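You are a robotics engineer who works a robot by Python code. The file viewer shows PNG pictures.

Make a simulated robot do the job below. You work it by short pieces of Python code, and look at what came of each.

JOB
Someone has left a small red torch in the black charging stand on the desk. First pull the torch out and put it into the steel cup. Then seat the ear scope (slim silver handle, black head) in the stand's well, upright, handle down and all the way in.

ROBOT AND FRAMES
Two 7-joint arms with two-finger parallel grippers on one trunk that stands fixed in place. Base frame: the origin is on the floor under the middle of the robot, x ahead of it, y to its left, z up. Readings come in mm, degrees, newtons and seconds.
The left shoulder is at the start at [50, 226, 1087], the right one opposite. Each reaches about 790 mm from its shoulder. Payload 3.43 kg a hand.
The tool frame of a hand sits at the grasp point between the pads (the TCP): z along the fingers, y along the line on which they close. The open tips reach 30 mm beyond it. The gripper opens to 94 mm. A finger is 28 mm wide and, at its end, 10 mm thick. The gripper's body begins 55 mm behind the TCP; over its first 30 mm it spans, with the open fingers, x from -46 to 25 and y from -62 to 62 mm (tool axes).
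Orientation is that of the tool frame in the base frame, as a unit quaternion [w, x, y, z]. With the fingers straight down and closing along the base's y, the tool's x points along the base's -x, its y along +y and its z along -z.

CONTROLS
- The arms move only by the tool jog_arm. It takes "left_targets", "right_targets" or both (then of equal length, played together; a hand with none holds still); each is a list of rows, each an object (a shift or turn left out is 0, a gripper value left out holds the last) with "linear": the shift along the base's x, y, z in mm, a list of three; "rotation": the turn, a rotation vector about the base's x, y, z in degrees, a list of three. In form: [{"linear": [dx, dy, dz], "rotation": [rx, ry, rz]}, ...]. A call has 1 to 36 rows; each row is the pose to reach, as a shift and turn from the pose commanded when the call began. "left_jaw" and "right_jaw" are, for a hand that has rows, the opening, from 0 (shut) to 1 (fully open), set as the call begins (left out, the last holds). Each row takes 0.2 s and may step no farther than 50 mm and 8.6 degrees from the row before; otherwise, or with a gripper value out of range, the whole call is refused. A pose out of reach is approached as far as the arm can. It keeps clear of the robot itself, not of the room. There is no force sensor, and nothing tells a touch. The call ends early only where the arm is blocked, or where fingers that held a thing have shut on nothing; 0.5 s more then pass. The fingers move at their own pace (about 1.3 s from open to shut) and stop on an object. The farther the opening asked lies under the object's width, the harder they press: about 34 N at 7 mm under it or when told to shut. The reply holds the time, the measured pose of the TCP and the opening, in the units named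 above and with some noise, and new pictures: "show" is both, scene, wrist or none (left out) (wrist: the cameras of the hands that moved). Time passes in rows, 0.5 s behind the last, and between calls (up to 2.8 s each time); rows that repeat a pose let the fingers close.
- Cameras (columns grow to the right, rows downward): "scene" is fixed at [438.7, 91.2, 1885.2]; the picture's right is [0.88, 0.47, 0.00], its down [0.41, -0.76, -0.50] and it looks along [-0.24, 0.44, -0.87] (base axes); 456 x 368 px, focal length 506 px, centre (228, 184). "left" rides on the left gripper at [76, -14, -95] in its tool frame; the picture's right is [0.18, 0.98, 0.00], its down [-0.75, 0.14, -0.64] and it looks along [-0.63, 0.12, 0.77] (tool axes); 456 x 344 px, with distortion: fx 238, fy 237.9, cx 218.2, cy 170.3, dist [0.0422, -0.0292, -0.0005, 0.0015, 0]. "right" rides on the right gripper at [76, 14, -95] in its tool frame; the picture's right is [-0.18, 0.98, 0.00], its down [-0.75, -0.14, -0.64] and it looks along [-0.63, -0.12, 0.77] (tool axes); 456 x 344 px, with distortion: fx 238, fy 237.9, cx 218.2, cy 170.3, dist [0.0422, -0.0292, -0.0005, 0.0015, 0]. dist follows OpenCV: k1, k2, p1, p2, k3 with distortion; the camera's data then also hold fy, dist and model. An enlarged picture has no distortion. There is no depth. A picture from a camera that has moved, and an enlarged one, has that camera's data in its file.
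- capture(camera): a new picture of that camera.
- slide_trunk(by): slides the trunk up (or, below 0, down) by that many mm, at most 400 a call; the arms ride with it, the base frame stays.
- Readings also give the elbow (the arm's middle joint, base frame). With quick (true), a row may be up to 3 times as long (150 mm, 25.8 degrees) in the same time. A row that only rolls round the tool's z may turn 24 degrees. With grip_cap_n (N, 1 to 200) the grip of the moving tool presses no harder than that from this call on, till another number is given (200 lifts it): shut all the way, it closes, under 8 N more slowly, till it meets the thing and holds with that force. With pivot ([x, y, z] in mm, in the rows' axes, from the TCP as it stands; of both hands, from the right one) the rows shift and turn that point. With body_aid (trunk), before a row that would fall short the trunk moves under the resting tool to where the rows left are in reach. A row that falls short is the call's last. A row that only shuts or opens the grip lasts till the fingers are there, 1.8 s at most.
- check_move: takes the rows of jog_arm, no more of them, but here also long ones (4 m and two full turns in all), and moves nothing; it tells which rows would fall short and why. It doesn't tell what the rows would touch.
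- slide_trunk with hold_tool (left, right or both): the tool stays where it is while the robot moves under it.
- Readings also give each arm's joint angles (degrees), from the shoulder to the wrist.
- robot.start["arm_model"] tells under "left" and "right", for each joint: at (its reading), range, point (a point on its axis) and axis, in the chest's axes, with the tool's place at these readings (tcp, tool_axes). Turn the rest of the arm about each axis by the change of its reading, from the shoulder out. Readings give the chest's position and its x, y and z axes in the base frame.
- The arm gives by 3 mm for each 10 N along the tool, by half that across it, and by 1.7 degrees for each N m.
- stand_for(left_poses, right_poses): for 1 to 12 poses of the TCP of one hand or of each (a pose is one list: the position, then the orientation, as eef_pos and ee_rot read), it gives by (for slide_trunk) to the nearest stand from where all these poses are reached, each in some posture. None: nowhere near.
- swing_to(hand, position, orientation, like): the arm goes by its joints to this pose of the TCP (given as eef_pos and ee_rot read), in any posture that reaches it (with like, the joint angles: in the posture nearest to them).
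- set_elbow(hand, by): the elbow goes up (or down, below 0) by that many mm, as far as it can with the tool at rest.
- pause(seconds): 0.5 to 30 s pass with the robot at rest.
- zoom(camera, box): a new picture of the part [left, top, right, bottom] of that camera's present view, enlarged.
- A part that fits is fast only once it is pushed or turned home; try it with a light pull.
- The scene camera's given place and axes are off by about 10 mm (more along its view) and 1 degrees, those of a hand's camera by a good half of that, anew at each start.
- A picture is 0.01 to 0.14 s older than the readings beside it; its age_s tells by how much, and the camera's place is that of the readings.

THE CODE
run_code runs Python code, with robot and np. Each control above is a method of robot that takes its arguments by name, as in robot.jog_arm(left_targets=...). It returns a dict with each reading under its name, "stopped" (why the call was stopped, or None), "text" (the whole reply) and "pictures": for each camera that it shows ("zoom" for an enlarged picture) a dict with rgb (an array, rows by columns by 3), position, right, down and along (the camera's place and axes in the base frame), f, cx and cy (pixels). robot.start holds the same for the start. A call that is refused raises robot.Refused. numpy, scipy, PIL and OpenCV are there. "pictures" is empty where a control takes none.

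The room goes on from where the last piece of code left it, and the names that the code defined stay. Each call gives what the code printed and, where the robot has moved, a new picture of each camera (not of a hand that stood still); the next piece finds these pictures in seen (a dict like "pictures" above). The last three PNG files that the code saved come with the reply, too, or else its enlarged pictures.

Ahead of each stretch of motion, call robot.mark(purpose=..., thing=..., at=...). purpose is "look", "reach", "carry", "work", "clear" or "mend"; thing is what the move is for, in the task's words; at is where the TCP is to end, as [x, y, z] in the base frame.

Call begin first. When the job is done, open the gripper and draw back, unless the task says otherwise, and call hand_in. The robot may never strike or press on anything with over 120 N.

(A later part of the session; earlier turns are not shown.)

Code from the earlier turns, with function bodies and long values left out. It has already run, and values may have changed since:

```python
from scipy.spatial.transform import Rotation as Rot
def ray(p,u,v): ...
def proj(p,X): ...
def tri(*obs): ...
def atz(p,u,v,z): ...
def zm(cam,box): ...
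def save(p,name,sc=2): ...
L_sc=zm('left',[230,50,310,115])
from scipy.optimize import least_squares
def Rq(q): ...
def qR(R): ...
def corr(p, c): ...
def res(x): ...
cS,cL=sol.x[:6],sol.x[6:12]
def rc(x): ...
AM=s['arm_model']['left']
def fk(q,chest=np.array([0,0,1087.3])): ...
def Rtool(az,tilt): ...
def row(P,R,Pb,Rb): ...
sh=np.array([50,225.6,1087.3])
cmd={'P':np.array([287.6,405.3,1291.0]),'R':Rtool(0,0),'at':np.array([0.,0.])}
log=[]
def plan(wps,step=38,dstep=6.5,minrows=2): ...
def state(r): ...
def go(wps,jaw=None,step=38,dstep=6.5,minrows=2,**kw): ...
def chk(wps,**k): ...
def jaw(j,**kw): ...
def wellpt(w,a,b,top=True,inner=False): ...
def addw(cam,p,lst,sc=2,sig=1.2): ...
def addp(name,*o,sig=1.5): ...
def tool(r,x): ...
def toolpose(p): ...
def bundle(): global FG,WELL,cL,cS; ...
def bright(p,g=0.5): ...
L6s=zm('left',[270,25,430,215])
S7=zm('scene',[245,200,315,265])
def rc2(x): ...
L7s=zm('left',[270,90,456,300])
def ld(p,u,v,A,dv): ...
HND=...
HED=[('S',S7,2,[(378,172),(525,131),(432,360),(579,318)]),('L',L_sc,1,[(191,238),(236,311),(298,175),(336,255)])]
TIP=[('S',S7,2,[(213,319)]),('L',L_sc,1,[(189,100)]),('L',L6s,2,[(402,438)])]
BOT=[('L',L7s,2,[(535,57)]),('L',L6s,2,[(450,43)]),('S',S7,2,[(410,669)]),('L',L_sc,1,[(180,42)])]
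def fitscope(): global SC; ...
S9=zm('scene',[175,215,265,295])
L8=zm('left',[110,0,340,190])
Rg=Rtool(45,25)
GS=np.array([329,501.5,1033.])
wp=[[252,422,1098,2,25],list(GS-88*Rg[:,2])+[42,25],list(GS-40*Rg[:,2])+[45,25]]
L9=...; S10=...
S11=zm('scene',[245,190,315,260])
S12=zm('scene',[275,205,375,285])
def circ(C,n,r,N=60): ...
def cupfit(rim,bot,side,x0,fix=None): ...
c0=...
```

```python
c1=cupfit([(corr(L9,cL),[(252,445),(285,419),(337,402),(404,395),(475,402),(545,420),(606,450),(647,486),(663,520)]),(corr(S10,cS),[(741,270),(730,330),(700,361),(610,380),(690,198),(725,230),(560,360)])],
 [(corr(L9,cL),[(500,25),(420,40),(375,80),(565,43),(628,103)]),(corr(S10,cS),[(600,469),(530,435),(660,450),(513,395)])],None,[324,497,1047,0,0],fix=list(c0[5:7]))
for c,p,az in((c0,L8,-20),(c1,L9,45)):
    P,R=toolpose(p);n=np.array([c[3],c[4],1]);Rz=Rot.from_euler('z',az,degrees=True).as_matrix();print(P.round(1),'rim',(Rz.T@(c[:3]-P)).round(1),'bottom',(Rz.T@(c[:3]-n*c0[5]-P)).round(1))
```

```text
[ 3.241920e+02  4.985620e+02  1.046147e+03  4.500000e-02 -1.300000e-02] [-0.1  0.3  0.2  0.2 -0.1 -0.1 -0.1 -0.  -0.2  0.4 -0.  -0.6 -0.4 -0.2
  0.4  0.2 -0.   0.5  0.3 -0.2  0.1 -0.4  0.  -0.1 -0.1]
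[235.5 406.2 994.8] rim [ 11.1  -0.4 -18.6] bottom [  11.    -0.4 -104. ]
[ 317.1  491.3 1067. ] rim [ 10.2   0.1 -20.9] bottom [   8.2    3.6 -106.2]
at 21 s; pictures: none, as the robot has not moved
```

```python
_Rt=Rtool
def Rtool(az,tilt,roll=0):
    a=np.radians(az);return Rot.from_rotvec(np.radians(roll)*np.array([np.cos(a),np.sin(a),0])).as_matrix()@_Rt(az,tilt)
cmd['at']=np.append(cmd['at'],0)
wp=[[275,446,1060,10,26,-1.2],[238,408.5,1030,-19,26.3,-2.3],[236.5,407,1006,-20,26.3,-2.3]]
Q,rows=plan(wp,step=25,dstep=6)
Q=np.vstack([Q,[[236.5,407,z,-20,26.3,-2.3] for z in (1001.5,998.7,997.2)]]);print(Q.round(1))
def runQ(Q,**kw):
    rows=[row(q[:3],Rtool(*q[3:]),cmd['P'],cmd['R']) for q in Q]
    t=robot.check_move(left_targets=rows)['text']
    assert 'every row' in t,t
    r=robot.jog_arm(left_targets=rows,**kw);Q=np.array(Q,float)
    cmd.update(P=Q[-1,:3].copy(),at=Q[-1,3:].copy(),R=Rtool(*Q[-1,3:]));log.append(r);state(r)
    if r['stopped']: print(r['text'])
    return r
robot.mark(purpose='mend',thing='set the steel cup back in its place',at=[236.5,407,997.2])
r=runQ(Q)
L10=zm('left',[110,0,340,190]);S13=zm('scene',[175,215,265,295]);save(L10,'a.png');save(S13,'b.png');print(toolpose(L10)[0])
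```

```text
[[ 3.1530e+02  4.8770e+02  1.0692e+03  4.3500e+01  2.5100e+01 -0.0000e+00]
 [ 3.1100e+02  4.8320e+02  1.0690e+03  3.9800e+01  2.5200e+01 -2.0000e-01]
 [ 3.0450e+02  4.7650e+02  1.0682e+03  3.4400e+01  2.5400e+01 -4.0000e-01]
 [ 2.9810e+02  4.6980e+02  1.0669e+03  2.8900e+01  2.5600e+01 -5.0000e-01]
 [ 2.9150e+02  4.6300e+02  1.0652e+03  2.3500e+01  2.5700e+01 -7.0000e-01]
 [ 2.8490e+02  4.5620e+02  1.0633e+03  1.8000e+01  2.5800e+01 -9.0000e-01]
 [ 2.7820e+02  4.4930e+02  1.0611e+03  1.2600e+01  2.6000e+01 -1.1000e+00]
 [ 2.7130e+02  4.4220e+02  1.0587e+03  7.0000e+00  2.6000e+01 -1.3000e+00]
 [ 2.6310e+02  4.3390e+02  1.0555e+03  5.0000e-01  2.6100e+01 -1.6000e+00]
 [ 2.5460e+02  4.2530e+02  1.0511e+03 -6.2000e+00  2.6200e+01 -1.8000e+00]
 [ 2.4680e+02  4.1740e+02  1.0453e+03 -1.2300e+01  2.6300e+01 -2.1000e+00]
 [ 2.4080e+02  4.1130e+02  1.0377e+03 -1.6900e+01  2.6300e+01 -2.3000e+00]
 [ 2.3760e+02  4.0810e+02  1.0275e+03 -1.9200e+01  2.6300e+01 -2.3000e+00]
 [ 2.3670e+02  4.0720e+02  1.0123e+03 -1.9900e+01  2.6300e+01 -2.3000e+00]
 [ 2.3650e+02  4.0700e+02  1.0060e+03 -2.0000e+01  2.6300e+01 -2.3000e+00]
 [ 2.3650e+02  4.0700e+02  1.0015e+03 -2.0000e+01  2.6300e+01 -2.3000e+00]
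 [ 2.3650e+02  4.0700e+02  9.9870e+02 -2.0000e+01  2.6300e+01 -2.3000e+00]
 [ 2.3650e+02  4.0700e+02  9.9720e+02 -2.0000e+01  2.6300e+01 -2.3000e+00]]
t 25.7 stopped None pos [237.1, 407.0, 997.3] err [0.6 0.  0.1] rot err [-0.   -0.06 -0.17] w 39.5 q [76.3, 132.1, -63.9, 137.1, 115.8, -68.6, -13.2] elbow [-131.8, 462.9, 1139.5] chest [-0.6, 0.7, 1088.1]
[235.97132759 408.1655952  997.39302134]
at 27 s; pictures: scene, left, a.png, b.png
```

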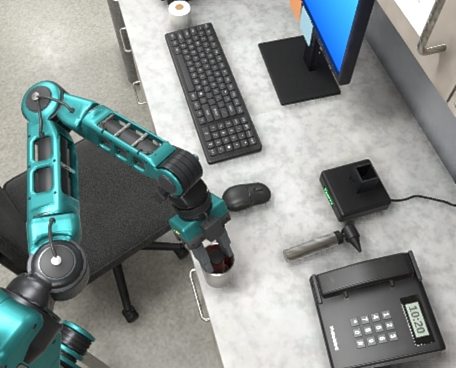

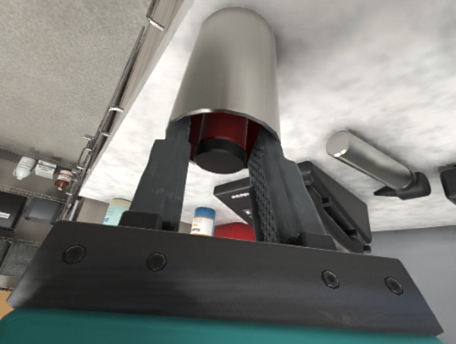

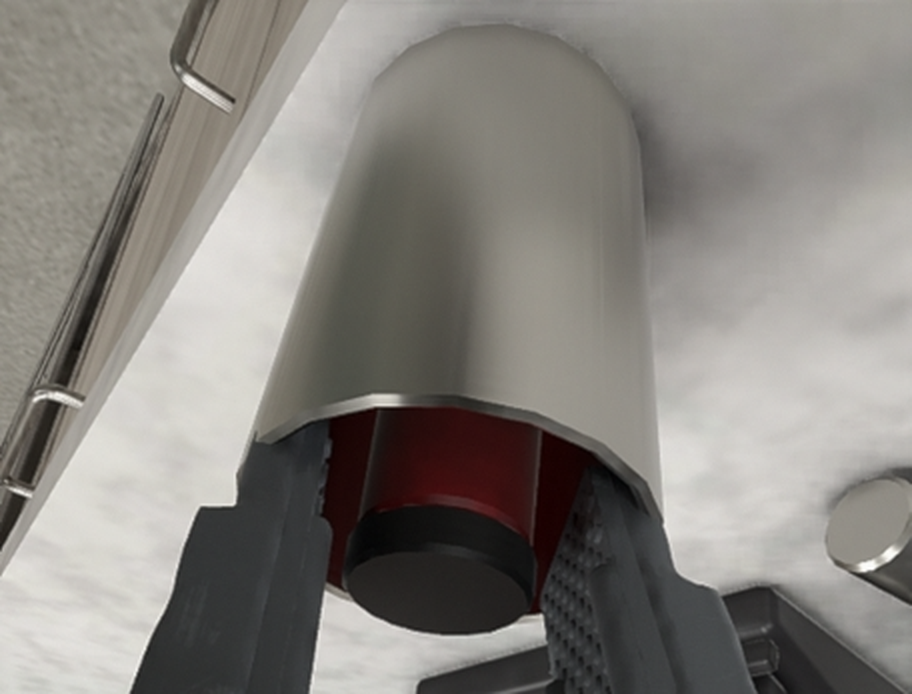

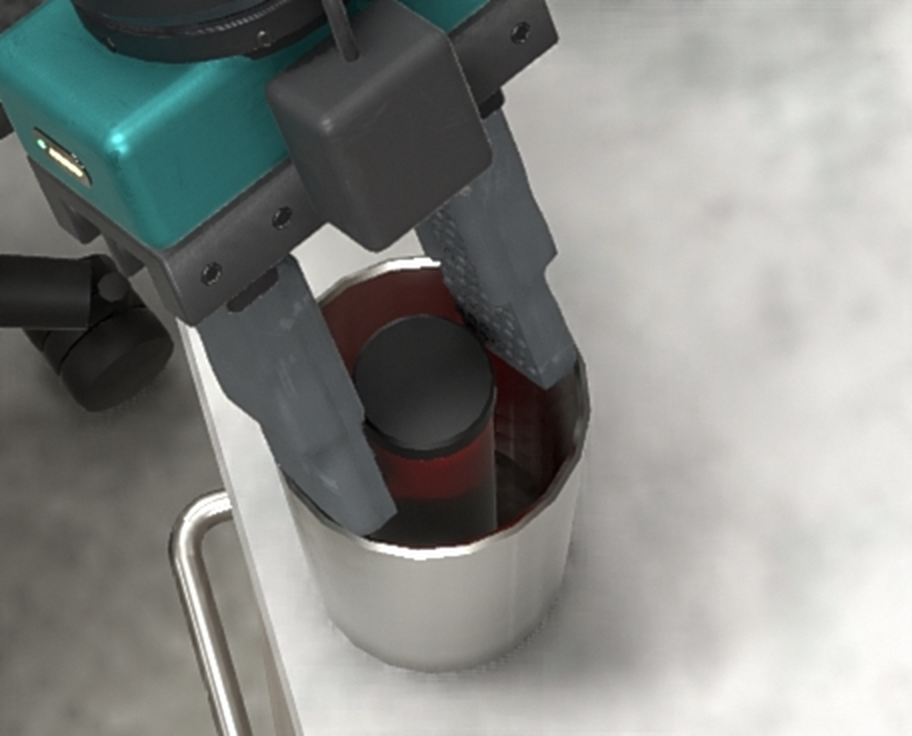

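```python
robot.mark(purpose='mend',thing='free the fingers from the steel cup',at=[236.5,407,1008])
r=runQ([[236.5,407,997.2,-20,26.3,-2.3]]*2,left_jaw=0.328)
if 29.3<r['left_width']<32.2:
    r=runQ([[236.5,407,z,-20,26.3,-2.3] for z in (999.5,1003,1006,1008)])
L11=zm('left',[110,0,340,190]);S14=zm('scene',[175,215,265,295]);save(L11,'a.png');save(S14,'b.png');print(toolpose(L11)[0])
```

```text
t 28.3 stopped None pos [237.2, 406.9, 997.5] err [ 0.7 -0.1  0.3] rot err [-0.   -0.06 -0.17] w 29.8 q [76.3, 132.1, -63.9, 137.1, 115.8, -68.6, -13.2] elbow [-131.8, 462.9, 1139.5] chest [-0.6, 0.6, 1088.1]
t 29.4 stopped None pos [236.2, 406.5, 1008.5] err [-0.3 -0.5  0.5] rot err [-0.   -0.06 -0.17] w 29.8 q [76.4, 132.0, -61.4, 136.5, 117.5, -70.5, -12.8] elbow [-131.9, 460.1, 1142.1] chest [-0.6, 0.6, 1088.1]
[ 235.30780395  407.17969505 1007.28385353]
at 29 s; pictures: scene, left, a.png, b.png
```

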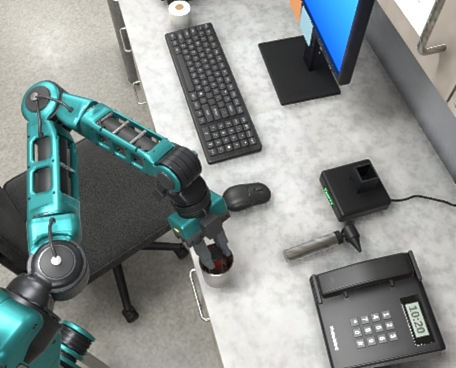

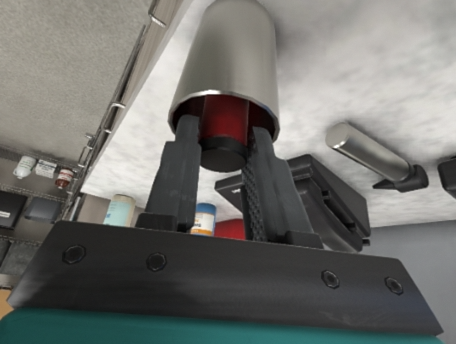

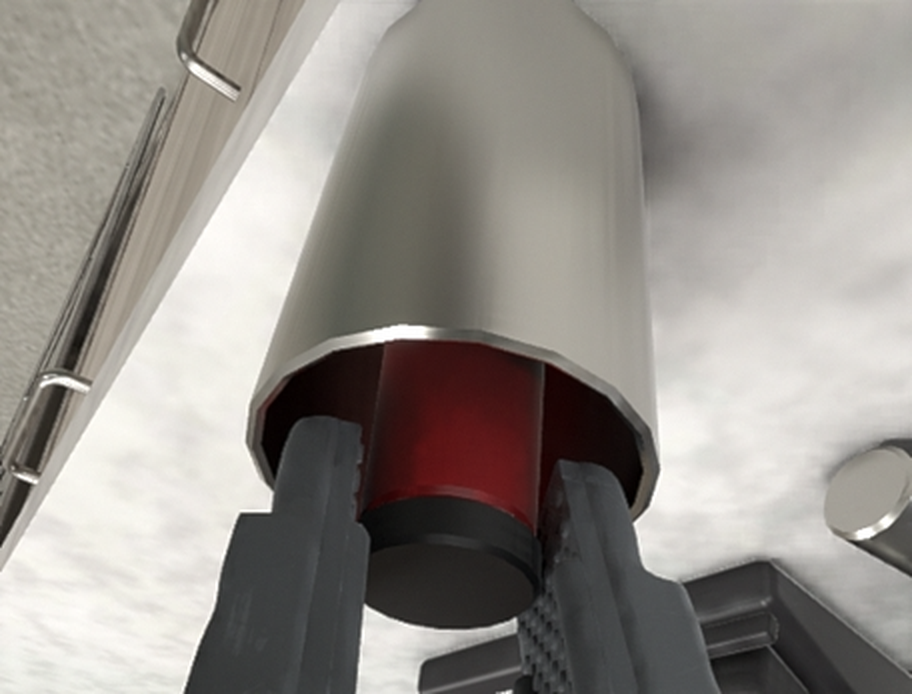

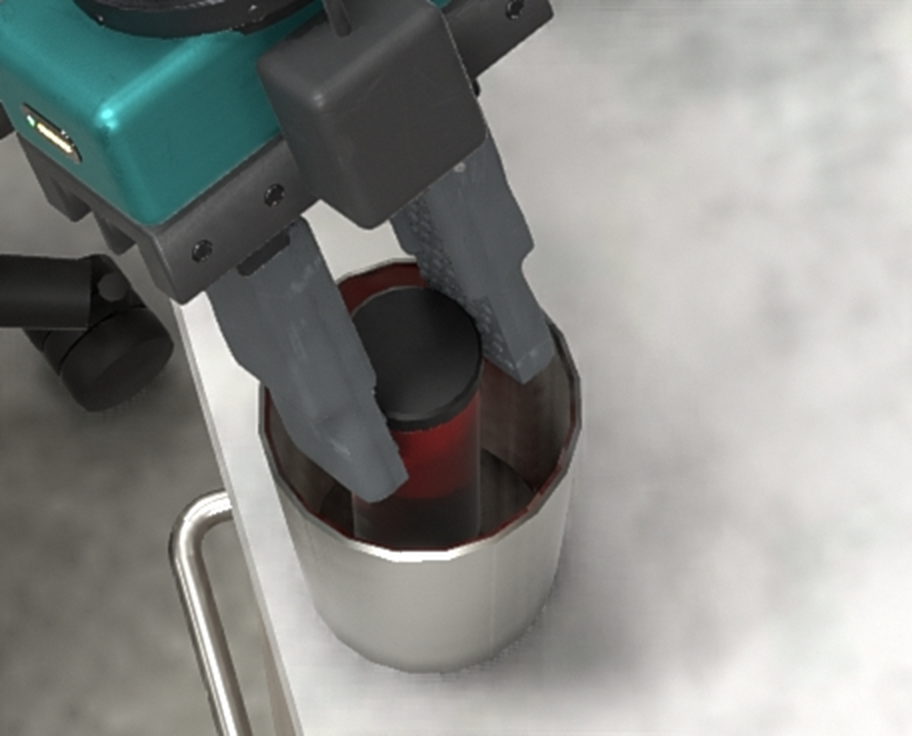

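```python
robot.mark(purpose='mend',thing='leave the small red torch in the steel cup',at=[237.9,406.5,1012])
r=runQ([[237,406.8,1005,-20,26.3,-2.3],[237.6,406.6,1001.5,-20,26.3,-2.3],[237.9,406.5,999.7,-20,26.3,-2.3]])
r=runQ([[237.9,406.5,999.7,-20,26.3,-2.3]]*2,left_jaw=0.363)
if r['left_width']>31:
    r=runQ([[237.9,406.5,z,-20,26.3,-2.3] for z in (1002,1006,1011,1014)])
L12=zm('left',[110,0,340,190]);S15=zm('scene',[175,215,265,295]);save(L12,'a.png');save(S15,'b.png');print(toolpose(L12)[0])
L12s=zm('left',[300,95,456,215]);save(bright(L12s,.7),'c.png')
```

```text
t 30.5 stopped None pos [237.7, 406.2, 999.4] err [-0.2 -0.3 -0.3] rot err [-0.   -0.06 -0.17] w 29.8 q [76.1, 131.8, -63.2, 137.0, 116.1, -68.9, -12.8] elbow [-135.7, 462.6, 1140.7] chest [-0.6, 0.6, 1088.1]
t 31.4 stopped None pos [237.7, 406.2, 999.2] err [-0.2 -0.3 -0.5] rot err [-0.   -0.06 -0.17] w 34.4 q [76.1, 131.8, -63.2, 137.0, 116.1, -68.8, -12.8] elbow [-135.7, 462.6, 1140.7] chest [-0.6, 0.6, 1088.1]
t 32.5 stopped None pos [237.8, 406.3, 1014.2] err [-0.1 -0.2  0.2] rot err [-0.05 -0.17 -0.06] w 34.8 q [76.1, 131.4, -59.8, 135.9, 118.2, -71.4, -12.3] elbow [-130.5, 466.1, 1142.5] chest [-0.6, 0.6, 1088.1]
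[ 236.34738453  407.42300847 1013.6365538 ]
at 33 s; pictures: scene, left, a.png, b.png, c.png
```

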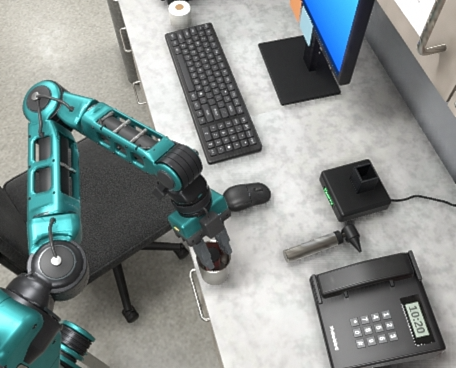

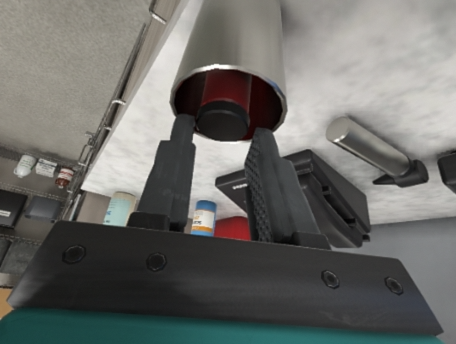

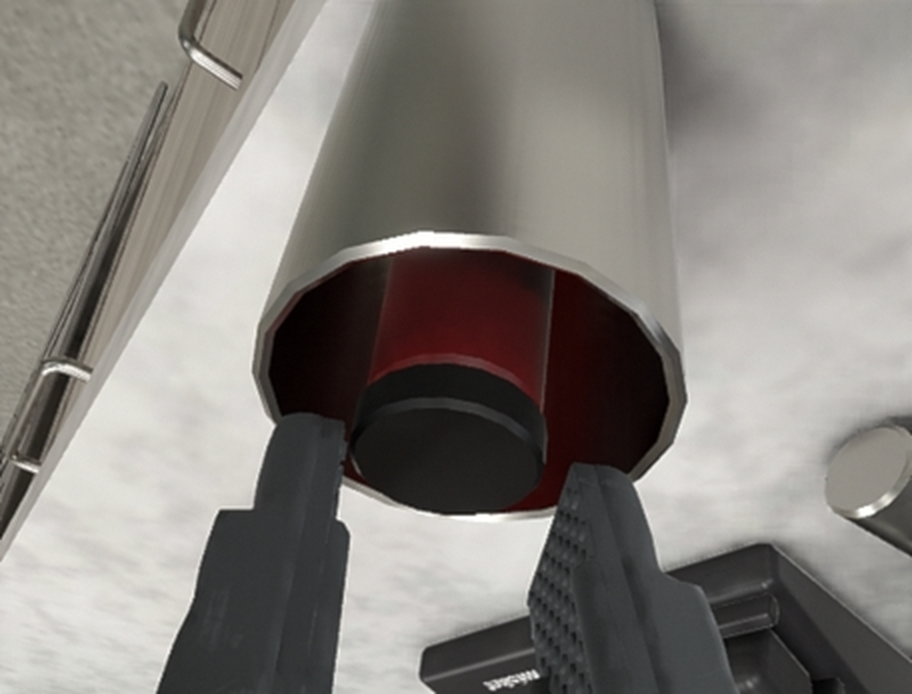

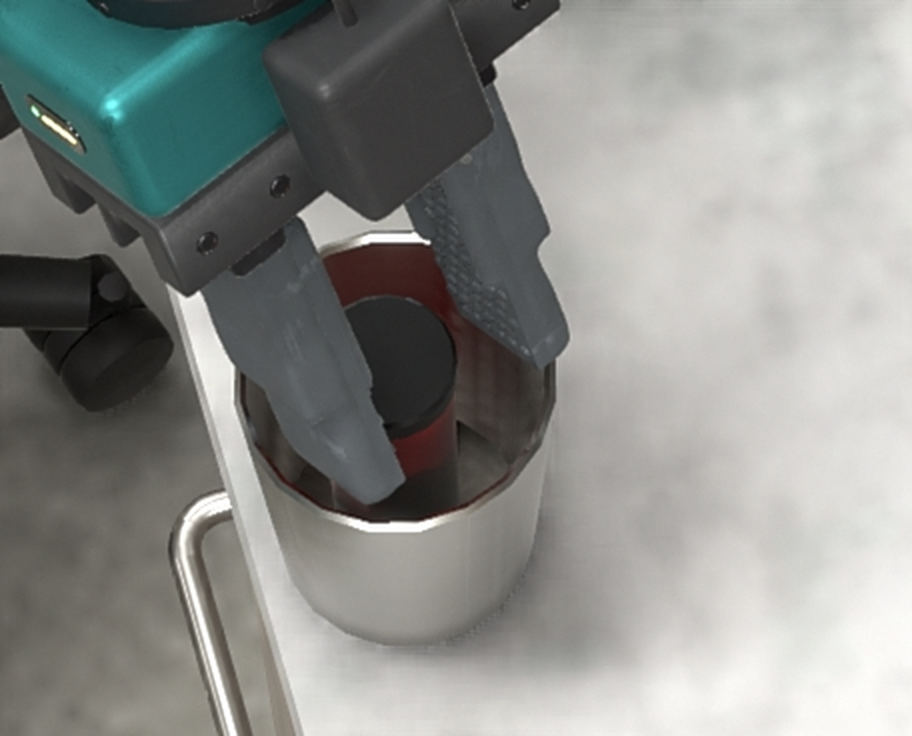

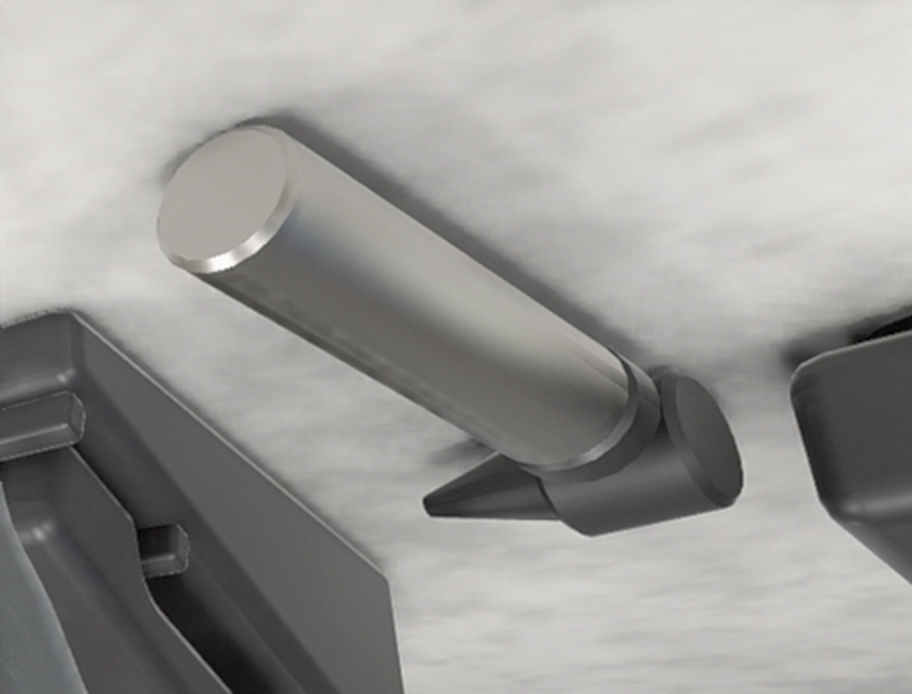

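```python
S16=zm('scene',[275,205,375,285]);S17=zm('scene',[290,220,430,330]);L13=zm('left',[260,130,400,250])
save(bright(S16,.7),'a.png');save(bright(S17,.6),'b.png');save(bright(L13,.6),'c.png')
Sx=corr(S12,cS);Lx=corr(L12s,cL)
print('tip',tri((Sx,781/2,434/2),(Lx,426/2,507/2)),'bottom',tri((Lx,222/2,194/2),(Sx,95/2,471/2)))
def rs(x):
    A=np.array(x[:3]);a,e=np.radians(x[3:5]);h=np.array([np.cos(a)*np.cos(e),np.sin(a)*np.cos(e),np.sin(e)]);r=[]
    r+=[ld(Sx,u/2,v/2,A,h)-x[5] for u,v in [(90,407),(527,251),(130,532),(574,368)]]
    r+=[ld(Lx,u/2,v/2,A,h)-x[5] for u,v in [(285,132),(610,350),(195,275),(515,461)]]
    for p,u,v in((Lx,222,194),(Sx,95,471)):
        o,d=ray(p,u/2,v/2);r+=list(np.cross(A-o,d))
    r+=[(x[4]-0.5)*3,(x[2]-904.5)*.5]
    return r
so=least_squares(rs,[345,505,904,48,0.5,14.3]);LY=so.x;print(LY.round(1),so.fun.round(1))
```

```text
tip (array([486.7, 579.1, 906.2]), [0.2, 0.2]) bottom (array([352.3, 498.7, 904.9]), [0.1, 0.1])
[3.527e+02 4.986e+02 9.046e+02 4.820e+01 5.000e-01 1.450e+01] [-0.1 -0.1  0.5 -0.1 -0.2  0.1 -0.1  0.1  0.   0.   0.1  0.3  0.4  0.1
  0.   0. ]
at 33 s; pictures: a.png, b.png, c.png
```

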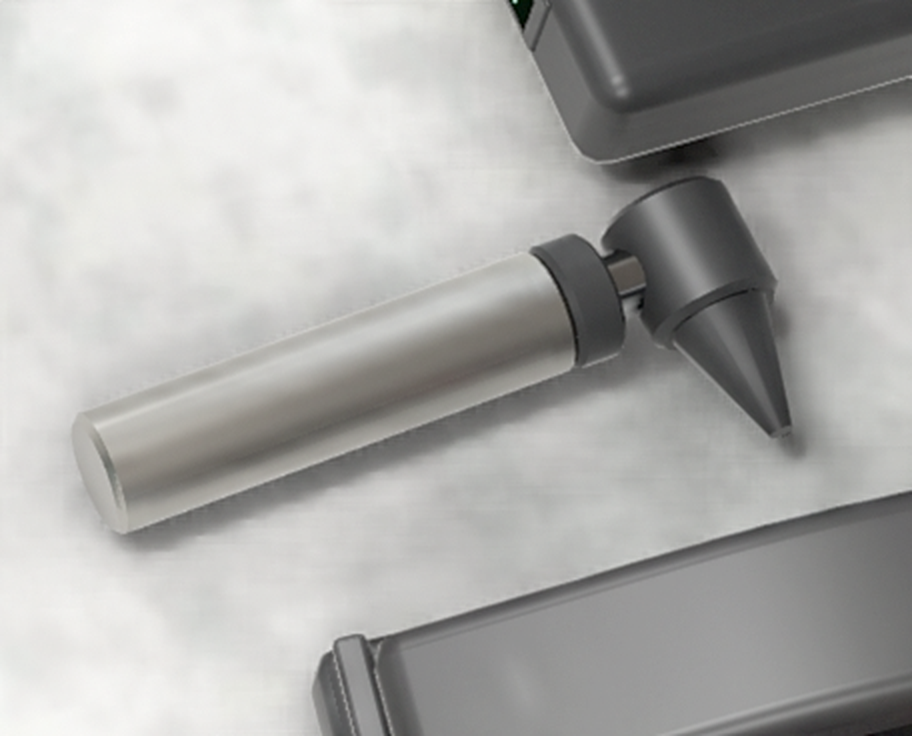

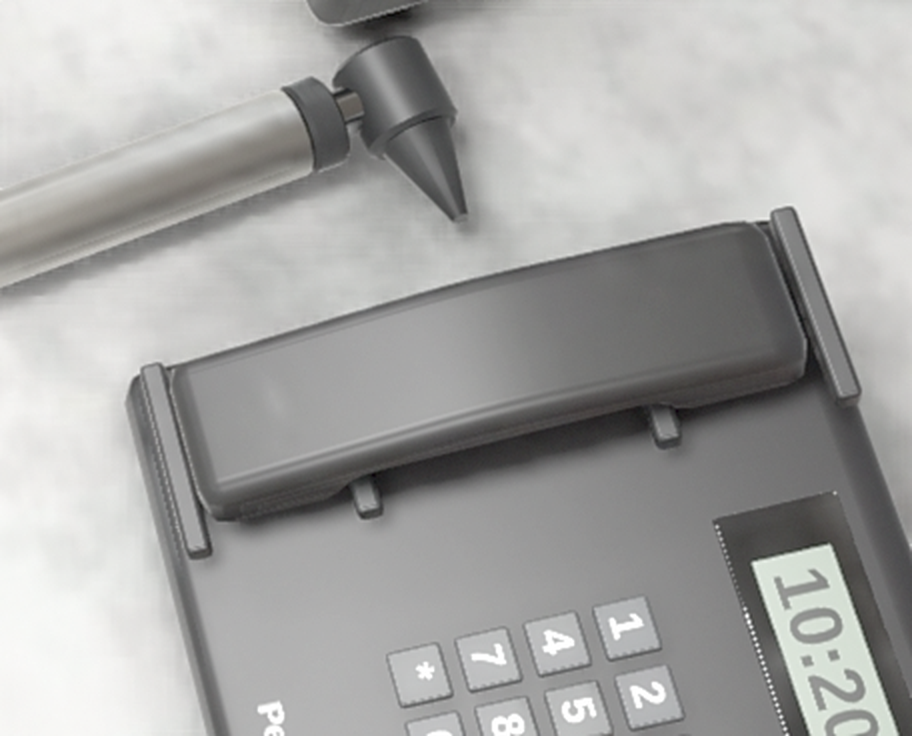

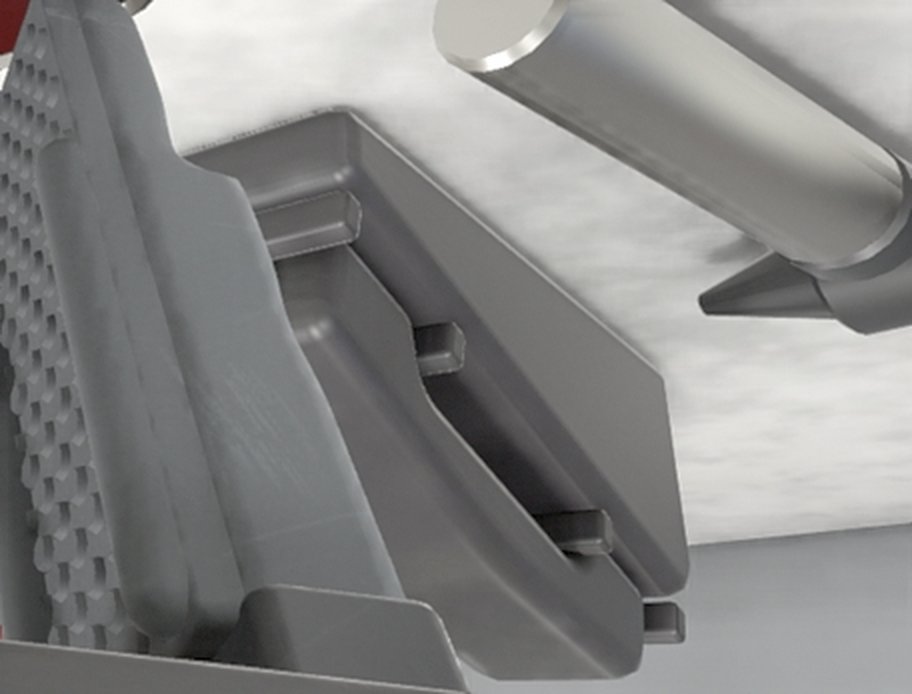

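```python
A=LY[:3];az=LY[3];h=np.array([np.cos(np.radians(az)),np.sin(np.radians(az)),0]);l=np.array([-h[1],h[0],0])
def rl(X): return np.array([(X-A)@h,(X-A)@l,X[2]]).round(1)
print('phone bottom edge',rl(atz(corr(L13,cL),175,54,891)),rl(atz(corr(L13,cL),332,189,891)))
print('front bar',rl(tri((corr(L13,cL),355/2,232/2),(corr(S17,cS),151/2,367/2))[0]),'back bar',rl(tri((corr(L13,cL),680/2,640/2),(corr(S17,cS),782/2,210/2))[0]),'handset front',rl(tri((corr(L13,cL),325/2,330/2),(corr(S17,cS),185/2,375/2))[0]))
print('stand corner',rl(atz(corr(S16,cS),600/2,160/2,897)),'well',rl(WELL[:3]),'cup',rl(np.array([236,405,985.])))
T0=-20;Rp=Rtool(az,T0)
X=A+85*h+[0,0,.7]
GP=X-22.5*Rp[:,2]
print('TCP',GP,'tip corners z',[(GP+Rp@[a,0,30])[2].round(1) for a in(-14,14)],'block',rl(GP+Rp@[-47,0,-50]),'body',rl(GP+Rp@[-25,-55,-55]),'cam',rl(GP+Rp@[76,-14,-95]),'wrist',np.linalg.norm(GP-190*Rp[:,2]-sh))
Rf=Rtool(45,69.5)
FIN=np.array([WELL[0],WELL[1],935+85])-22.5*Rf[:,2]
poses=[([238,406.5,1045],Rtool(-20,26)),([320,490,1050],Rtool(15,5)),(GP+[0,0,55],Rp),(GP,Rp),(GP+[0,0,50],Rp),([410,590,1070],Rtool(47,25)),(FIN+[0,0,80],Rf),(FIN,Rf)]
print(robot.check_move(left_targets=[row(P,R,cmd['P'],cmd['R']) for P,R in poses])['text'])
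# rough own tracking of the joints along that way
def ik(q,P,R):
    lo,hi=np.array(AM['range']).T;q0=np.clip(q,lo+.01,hi-.01)
    def f(x):
        p,Rr,_=fk(x);return np.concatenate([p-P,200*Rot.from_matrix(Rr@R.T).as_rotvec(),0.03*(x-q0)])
    return least_squares(f,q0,bounds=(lo,hi)).x
q=np.array(r['left_joint angles']);Pp,Rp_=cmd['P'],cmd['R']
for P,R in poses:
    for t in np.linspace(0,1,9)[1:]:
        q=ik(q,Pp+(np.array(P)-Pp)*t,Rot.from_rotvec(t*Rot.from_matrix(R@Rp_.T).as_rotvec()).as_matrix()@Rp_)
    Pp,Rp_=np.array(P,float),R;print(q.round(),fk(q)[2][3].round(),fk(q)[2][5].round())
```

```text
phone bottom edge [ 31.5 -57.3 891. ] [229.4 -99.3 891. ]
front bar [ 32.9 -60.1 920.7] back bar [212.7 -97.4 974.8] handset front [ 35.9 -71.6 940.2]
stand corner [145.8  33.7 897. ] well [214.6  86.4 983.3] cup [-147.5   24.6  985. ]
TCP [414.41063569 567.76155234 926.43414374] tip corners z [np.float64(893.5), np.float64(903.0)] block [154.   -0.  957.3] body [135.  -55.  969.6] cam [  53.8  -14.  1041.7] wrist 564.9080467998092
every row is in reach
[ 75. 130. -51. 134. 121. -76. -10.] [-125.  468. 1146.] [ 160.  435. 1216.]
[  36.  105.  -17.  105.  105. -100.   25.] [  23.  521. 1158.] [ 304.  486. 1239.]
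[ -52.  125.   21.   44.  138. -101.   22.] [ 203.  470. 1185.] [ 458.  616. 1160.]
[-57. 123.  21.  47. 139. -94.  21.] [ 206.  475. 1165.] [ 458.  616. 1105.]
[ -52.  125.   21.   44.  138. -101.   22.] [ 203.  471. 1183.] [ 458.  616. 1155.]
[  3. 116.  -2.  88.  98. -75.  46.] [  63.  499. 1221.] [ 355.  531. 1242.]
[ 33. 113. -38.  95.  48. -38.  69.] [   4.  509. 1188.] [ 290.  576. 1174.]
[ 38. 109. -52.  97.  29. -36.  85.] [   9.  518. 1160.] [ 290.  576. 1094.]
at 33 s; pictures: scene
```

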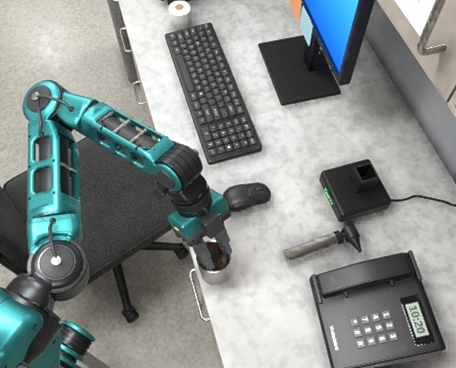

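```python
PRE=GP+[0,0,55]
wp=[[239,407.5,1048,-19,25,-2],[315,480,1055,15,3,0],list(GP+[-8,-8,95])+[az-3,-18,0],list(PRE)+[az,-20,0]]
Q,_=plan(wp,step=36,dstep=7);print(Q.round())
robot.mark(purpose='mend',thing='pick up the fallen ear scope by its handle',at=GP.round(1).tolist())
r=runQ(Q)
L14=zm('left',[90,0,350,200]);S18=zm('scene',[265,185,385,290]);S19=zm('scene',[175,215,265,295])
save(bright(L14,.7),'a.png');save(S18,'b.png');save(S19,'c.png');print(toolpose(L14)[0])
```

```text
[[ 2.380e+02  4.070e+02  1.025e+03 -2.000e+01  2.600e+01 -2.000e+00]
 [ 2.390e+02  4.070e+02  1.047e+03 -1.900e+01  2.500e+01 -2.000e+00]
 [ 2.430e+02  4.110e+02  1.050e+03 -1.700e+01  2.300e+01 -2.000e+00]
 [ 2.510e+02  4.190e+02  1.052e+03 -1.300e+01  2.000e+01 -1.000e+00]
 [ 2.620e+02  4.300e+02  1.053e+03 -7.000e+00  1.700e+01 -1.000e+00]
 [ 2.760e+02  4.440e+02  1.054e+03 -1.000e+00  1.300e+01 -1.000e+00]
 [ 2.910e+02  4.580e+02  1.055e+03  5.000e+00  9.000e+00 -0.000e+00]
 [ 3.060e+02  4.720e+02  1.055e+03  1.100e+01  5.000e+00 -0.000e+00]
 [ 3.200e+02  4.850e+02  1.055e+03  1.700e+01  2.000e+00  0.000e+00]
 [ 3.360e+02  4.990e+02  1.053e+03  2.200e+01 -2.000e+00  0.000e+00]
 [ 3.540e+02  5.140e+02  1.050e+03  2.800e+01 -6.000e+00  0.000e+00]
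 [ 3.710e+02  5.290e+02  1.044e+03  3.400e+01 -1.000e+01  0.000e+00]
 [ 3.880e+02  5.430e+02  1.037e+03  3.900e+01 -1.400e+01  0.000e+00]
 [ 4.010e+02  5.550e+02  1.028e+03  4.300e+01 -1.700e+01  0.000e+00]
 [ 4.100e+02  5.630e+02  1.013e+03  4.600e+01 -1.900e+01  0.000e+00]
 [ 4.130e+02  5.670e+02  9.900e+02  4.800e+01 -2.000e+01  0.000e+00]
 [ 4.140e+02  5.680e+02  9.810e+02  4.800e+01 -2.000e+01  0.000e+00]]
t 36.5 stopped None pos [415.0, 566.9, 982.2] err [ 0.6 -0.9  0.8] rot err [-0.03 -0.2   0.09] w 34.8 q [-51.3, 125.2, 20.1, 44.4, 138.4, -100.9, 21.7] elbow [201.8, 468.4, 1185.4] chest [-0.6, 0.6, 1088.1]
[413.85564282 567.95388796 981.5953745 ]
at 36 s; pictures: scene, left, a.png, b.png, c.png
```

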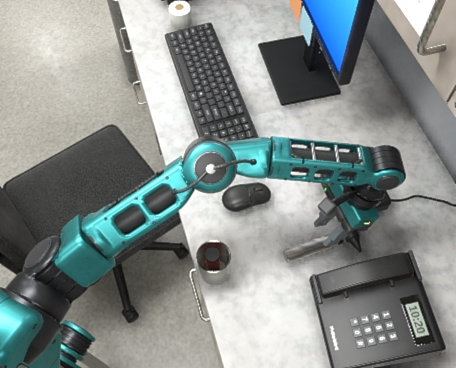

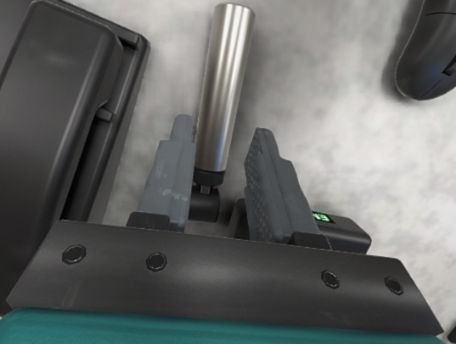

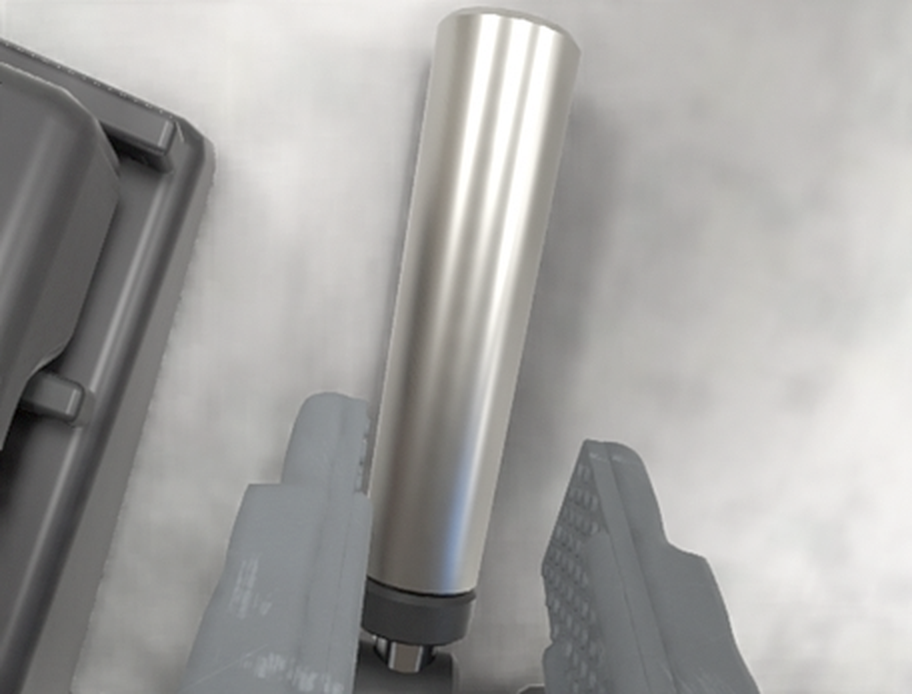

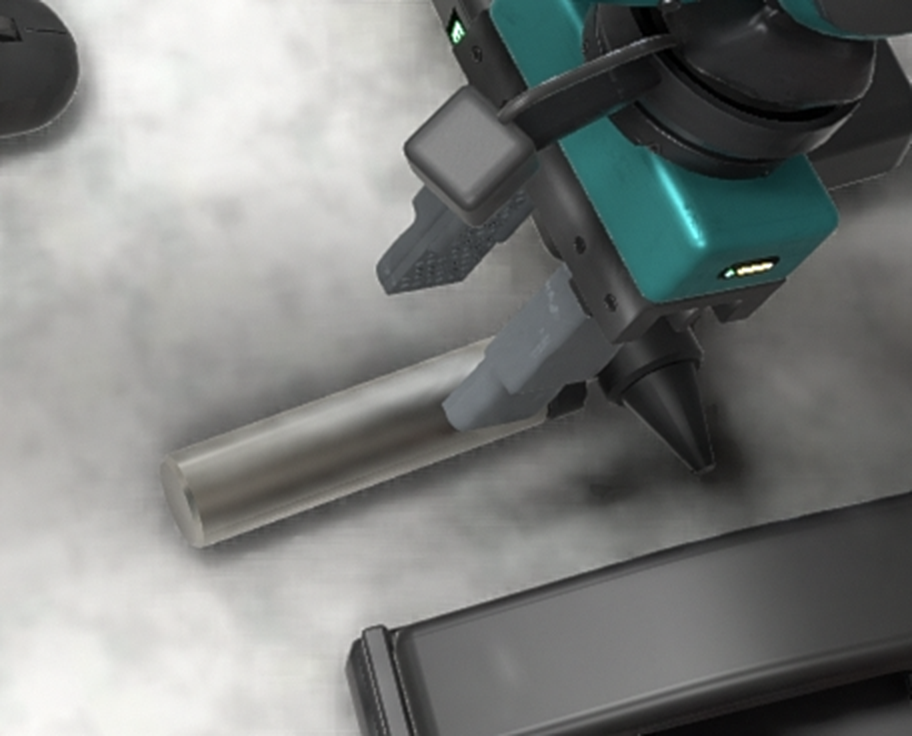

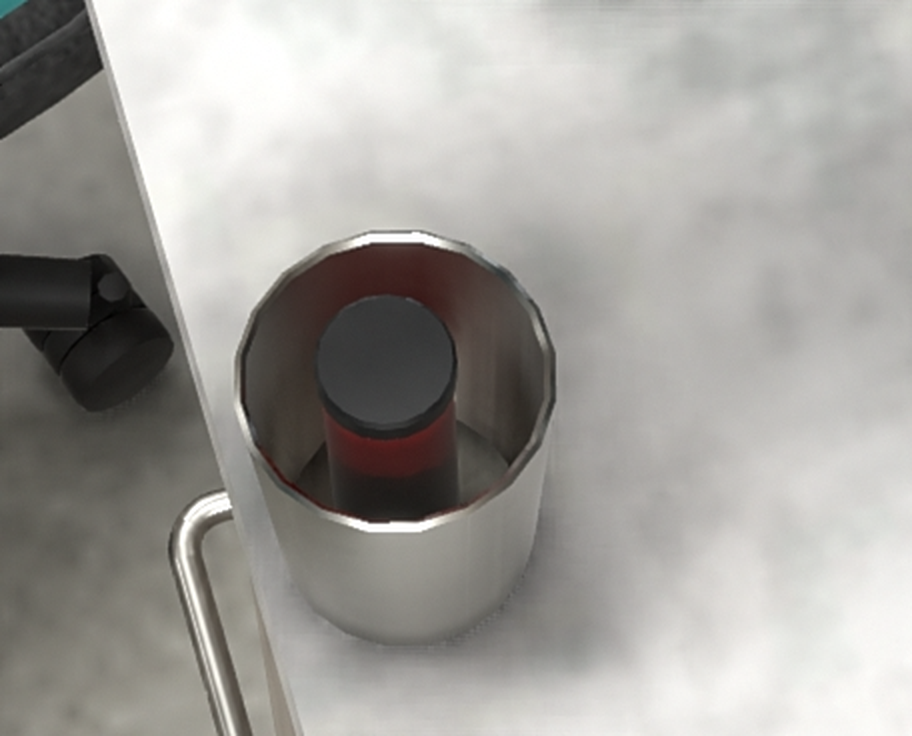

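```python
Ly=corr(L14,cL)
def sd(p,u,v,A,dv):
    o,d=ray(p,u,v);n=np.cross(d,dv);return ((o-A)@n)/np.linalg.norm(n)
pts=[(436,35),(402,270),(370,490),(579,58),(530,320),(477,570)]
print([round(sd(Ly,u/2,v/2,A,h+[0,0,.009]),1) for u,v in pts])
print('bottom ring',proj(Ly,circ(A,h,13.2,9)).round()*2)
def rs2(x):
    a,e=np.radians(x[3:5]);hh=np.array([np.cos(a)*np.cos(e),np.sin(a)*np.cos(e),np.sin(e)])
    return rs(x)+[1.5*(ld(Ly,u/2,v/2,x[:3],hh)-x[5]) for u,v in pts]
so=least_squares(rs2,LY);print(so.x.round(1),so.fun.round(1))
P,R=toolpose(L14)
print('finger corners in scene',proj(corr(S18,cS),[P+R@[13.5,18,29.3],P+R@[-13.5,18,29.3],P+R@[13.5,-18,29.3]]).round()*2)
```

```text
[np.float64(14.9), np.float64(14.7), np.float64(14.4), np.float64(-13.7), np.float64(-14.4), np.float64(-13.7)]
bottom ring [[504.  46.]
 [550.  50.]
 [578.  42.]
 [570.  24.]
 [526.   6.]
 [474.   2.]
 [448.  12.]
 [464.  30.]
 [504.  46.]]
[3.529e+02 4.985e+02 9.045e+02 4.830e+01 5.000e-01 1.440e+01] [ 0.3  0.2  0.3 -0.2  0.1  0.3 -0.1  0.2  0.1  0.1  0.2  0.5  0.6  0.2
 -0.  -0.   0.5  0.1 -0.3 -0.6  0.4 -0.7]
finger corners in scene [[392. 294.]
 [466. 280.]
 [446. 402.]]
at 36 s; pictures: none, as the robot has not moved
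```

```python
Q=[list(GP+[0,0,d])+[az,-20,0] for d in (52,45,35,23,12,4,0.5,-0.5)]
r=runQ(Q,left_jaw=0.55)
L15=zm('left',[90,0,350,200]);print(toolpose(L15)[0])
if r['stopped'] is None:
    r=jaw(0)
    if 24<r['left_width']<31:
        r=runQ([list(GP+[0,0,d])+[az,-20,0] for d in (3,12,26,40,47)])
L16=zm('left',[90,0,350,200]);S20=zm('scene',[265,185,385,290]);print(toolpose(L16)[0])
save(bright(L15,.7),'a.png');save(bright(L16,.7),'b.png');save(S20,'c.png')
```

```text
t 38.5 stopped None pos [414.5, 569.0, 927.2] err [0.1 1.2 1.3] rot err [-0.07 -0.1   0.08] w 51.7 q [-57.7, 123.4, 21.5, 46.3, 139.0, -94.2, 21.2] elbow [207.6, 475.0, 1165.3] chest [-0.6, 0.6, 1088.1]
[414.97767006 568.33167901 926.94871708]
t 39.2 stopped None pos [414.5, 568.8, 927.2] err [0.1 1.  1.3] rot err [-0.07 -0.1   0.08] w 28.1 q [-57.7, 123.4, 21.4, 46.3, 139.0, -94.2, 21.2] elbow [207.6, 475.0, 1165.3] chest [-0.6, 0.6, 1088.1]
t 40.7 stopped None pos [413.8, 567.9, 972.6] err [-0.6  0.1 -0.8] rot err [-0.08 -0.08  0.13] w 28.1 q [-52.3, 124.4, 21.2, 44.8, 137.6, -100.1, 21.8] elbow [201.5, 472.9, 1179.7] chest [-0.4, 0.8, 1088.1]
[413.57570602 568.30644322 971.2841538 ]
at 41 s; pictures: scene, left, a.png, b.png, c.png
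```

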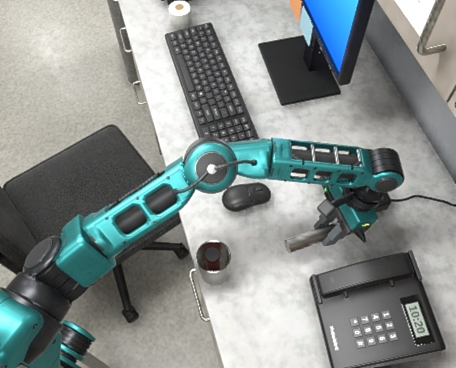

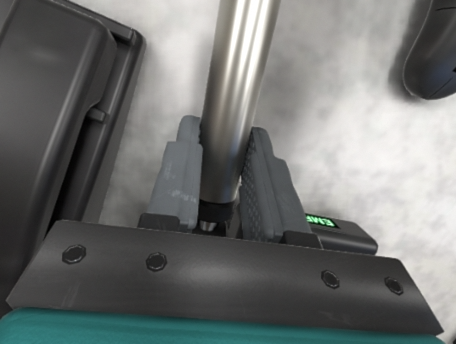

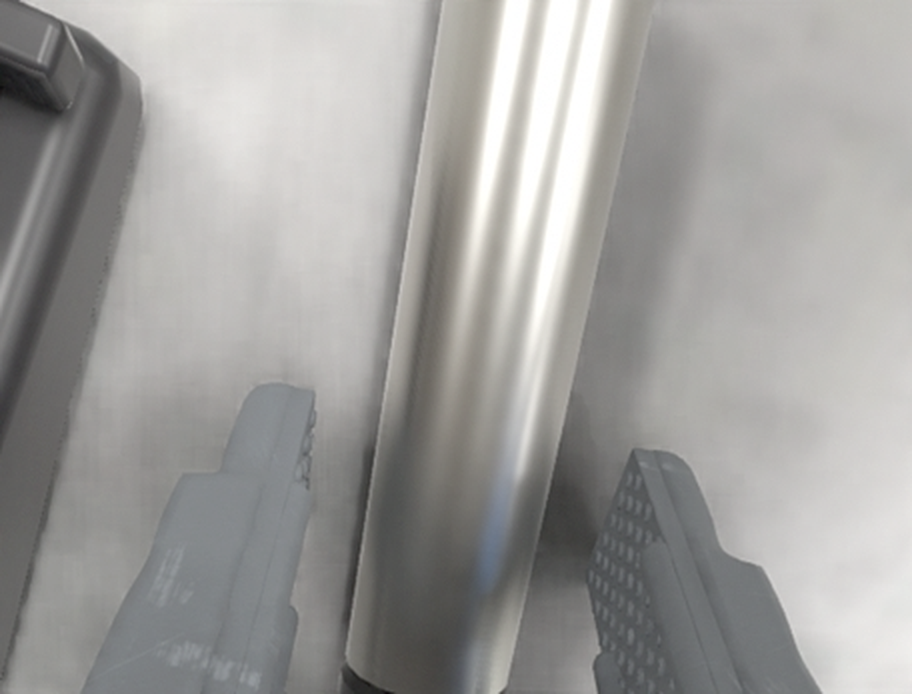

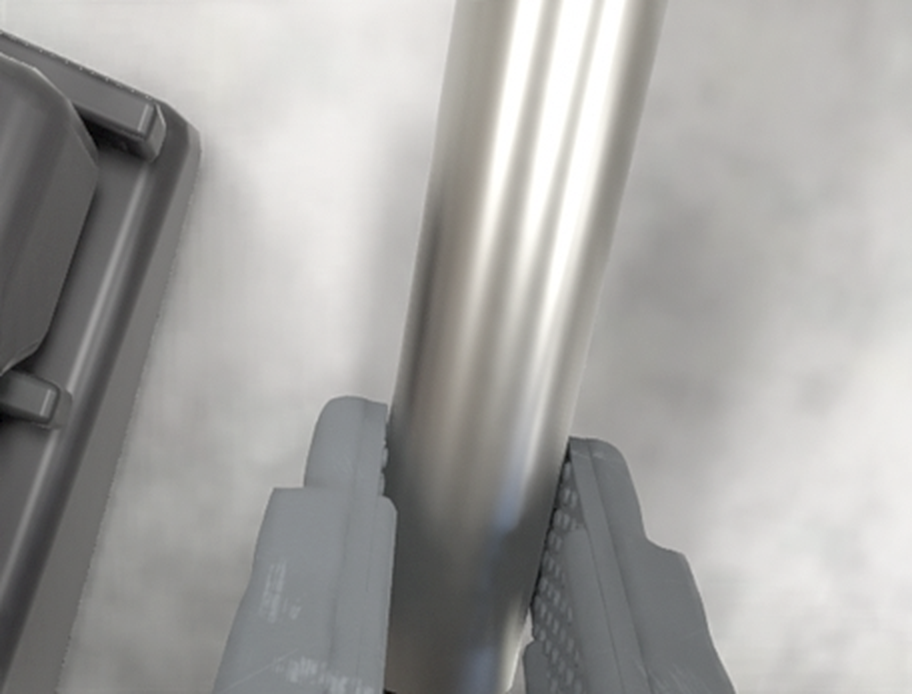

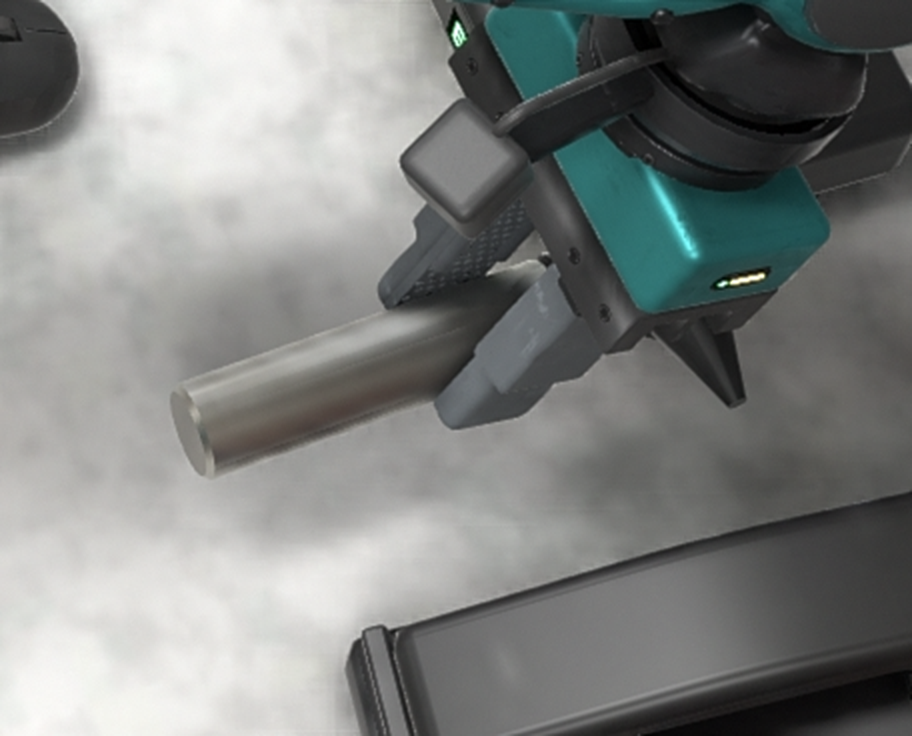

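```python
def fithandle(edges,pts,x0,prior=None):
    # x: bottom xyz, direction offsets
    d0=np.array(x0[1],float);a=np.cross(d0,[.3,-.7,.2]);a/=np.linalg.norm(a);b=np.cross(d0,a)
    def f(x):
        d=d0+x[3]*a+x[4]*b;d/=np.linalg.norm(d);r=[]
        for p,L in edges: r+=[ld(p,u/2,v/2,x[:3],d)-14.4 for u,v in L]
        for p,u,v,k in pts:
            o,dd=ray(p,u/2,v/2)
            if k=='c': r+=list(np.cross(x[:3]-o,dd))
            else:
                X=o+dd*((x[:3]+d*1.2-o)@d)/(dd@d);r.append((np.linalg.norm(X-x[:3]-d*1.2)-14.3)*.9)
        if prior is not None: r.append(((x[:3]-x0[0])@d)*prior)
        return r
    so=least_squares(f,list(x0[0])+[0,0]);x=so.x;d=d0+x[3]*a+x[4]*b;print(so.fun.round(1));return x[:3],d/np.linalg.norm(d)
B,D=fithandle([(corr(L16,cL),[(455,5),(425,200),(395,390),(667,5),(622,200),(574,420)]),(corr(S20,cS),[(186,387),(380,314),(214,478),(430,401)])],[(corr(S20,cS),189,432,'c')],(A+[0,0,45],h))
P,R=toolpose(L16);Bt,Dt=R.T@(B-P),R.T@D;print(B.round(1),D.round(3),Bt.round(1),Dt.round(3),np.degrees(np.arctan2(-Dt[0],-Dt[2])))
P,R=toolpose(L15);print((R.T@(A-P)).round(1),(R.T@(h+[0,0,.009])).round(3))
```

```text
[-0.  -0.1 -0.1 -0.3 -0.5 -0.3 -1.3 -0.2 -0.8 -0.6  0.6  0.6  0.2]
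[351.4 499.  951.6] [0.668 0.744 0.015] [80.6  0.1 50.4] [-0.934 -0.001 -0.357] 69.09542444867537
[80.2  0.  53.1] [-0.936  0.001 -0.352]
at 41 s; pictures: none, as the robot has not moved
```

```python
Bt=np.array([80.4,0,51.5]);TF=69.2
HOV=np.array([WELL[0],WELL[1],WELL[2]+14])-Rtool(45,TF)@Bt
wp=[[410,582,1062,47,15,0],[412,650,1118,45.5,56,0],list(HOV+[0,-1,16])+[45,TF-.5,0],list(HOV)+[45,TF,0]]
Q,_=plan(wp,step=30,dstep=6.5);print(np.array([np.concatenate([q[:5],q[:3]+Rtool(*q[3:])@Bt]) for q in Q]).round().astype(int))
robot.mark(purpose='carry',thing="ear scope into the stand's well",at=(HOV-[0,0,62]).round(1).tolist())
r=runQ(Q)
```

```text
[[ 414  568  978   48  -18  352  499  955]
 [ 413  568  990   48  -14  353  501  960]
 [ 412  570 1007   48   -9  354  505  968]
 [ 411  572 1023   48   -3  356  511  975]
 [ 411  575 1037   47    3  358  518  981]
 [ 410  578 1050   47    9  362  526  987]
 [ 410  582 1061   47   15  366  534  991]
 [ 410  586 1072   47   21  371  545  996]
 [ 410  593 1083   47   26  376  557 1001]
 [ 410  601 1094   46   32  382  571 1007]
 [ 411  611 1103   46   38  389  588 1013]
 [ 411  622 1111   46   44  395  606 1018]
 [ 411  634 1116   46   50  402  625 1021]
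 [ 412  649 1118   46   55  410  646 1023]
 [ 414  673 1116   45   62  420  679 1021]
 [ 417  699 1109   45   68  430  711 1016]
 [ 417  702 1099   45   69  431  716 1005]
 [ 417  702 1091   45   69  431  716  997]]
t 44.7 stopped None pos [418.0, 701.0, 1089.9] err [ 0.7 -1.4 -0.9] rot err [-0.09 -0.11 -0.07] w 28.1 q [34.4, 112.1, -40.3, 95.6, 44.8, -38.2, 71.5] elbow [5.5, 513.8, 1177.3] chest [-0.5, 0.7, 1087.5]
at 45 s; pictures: scene, left
```

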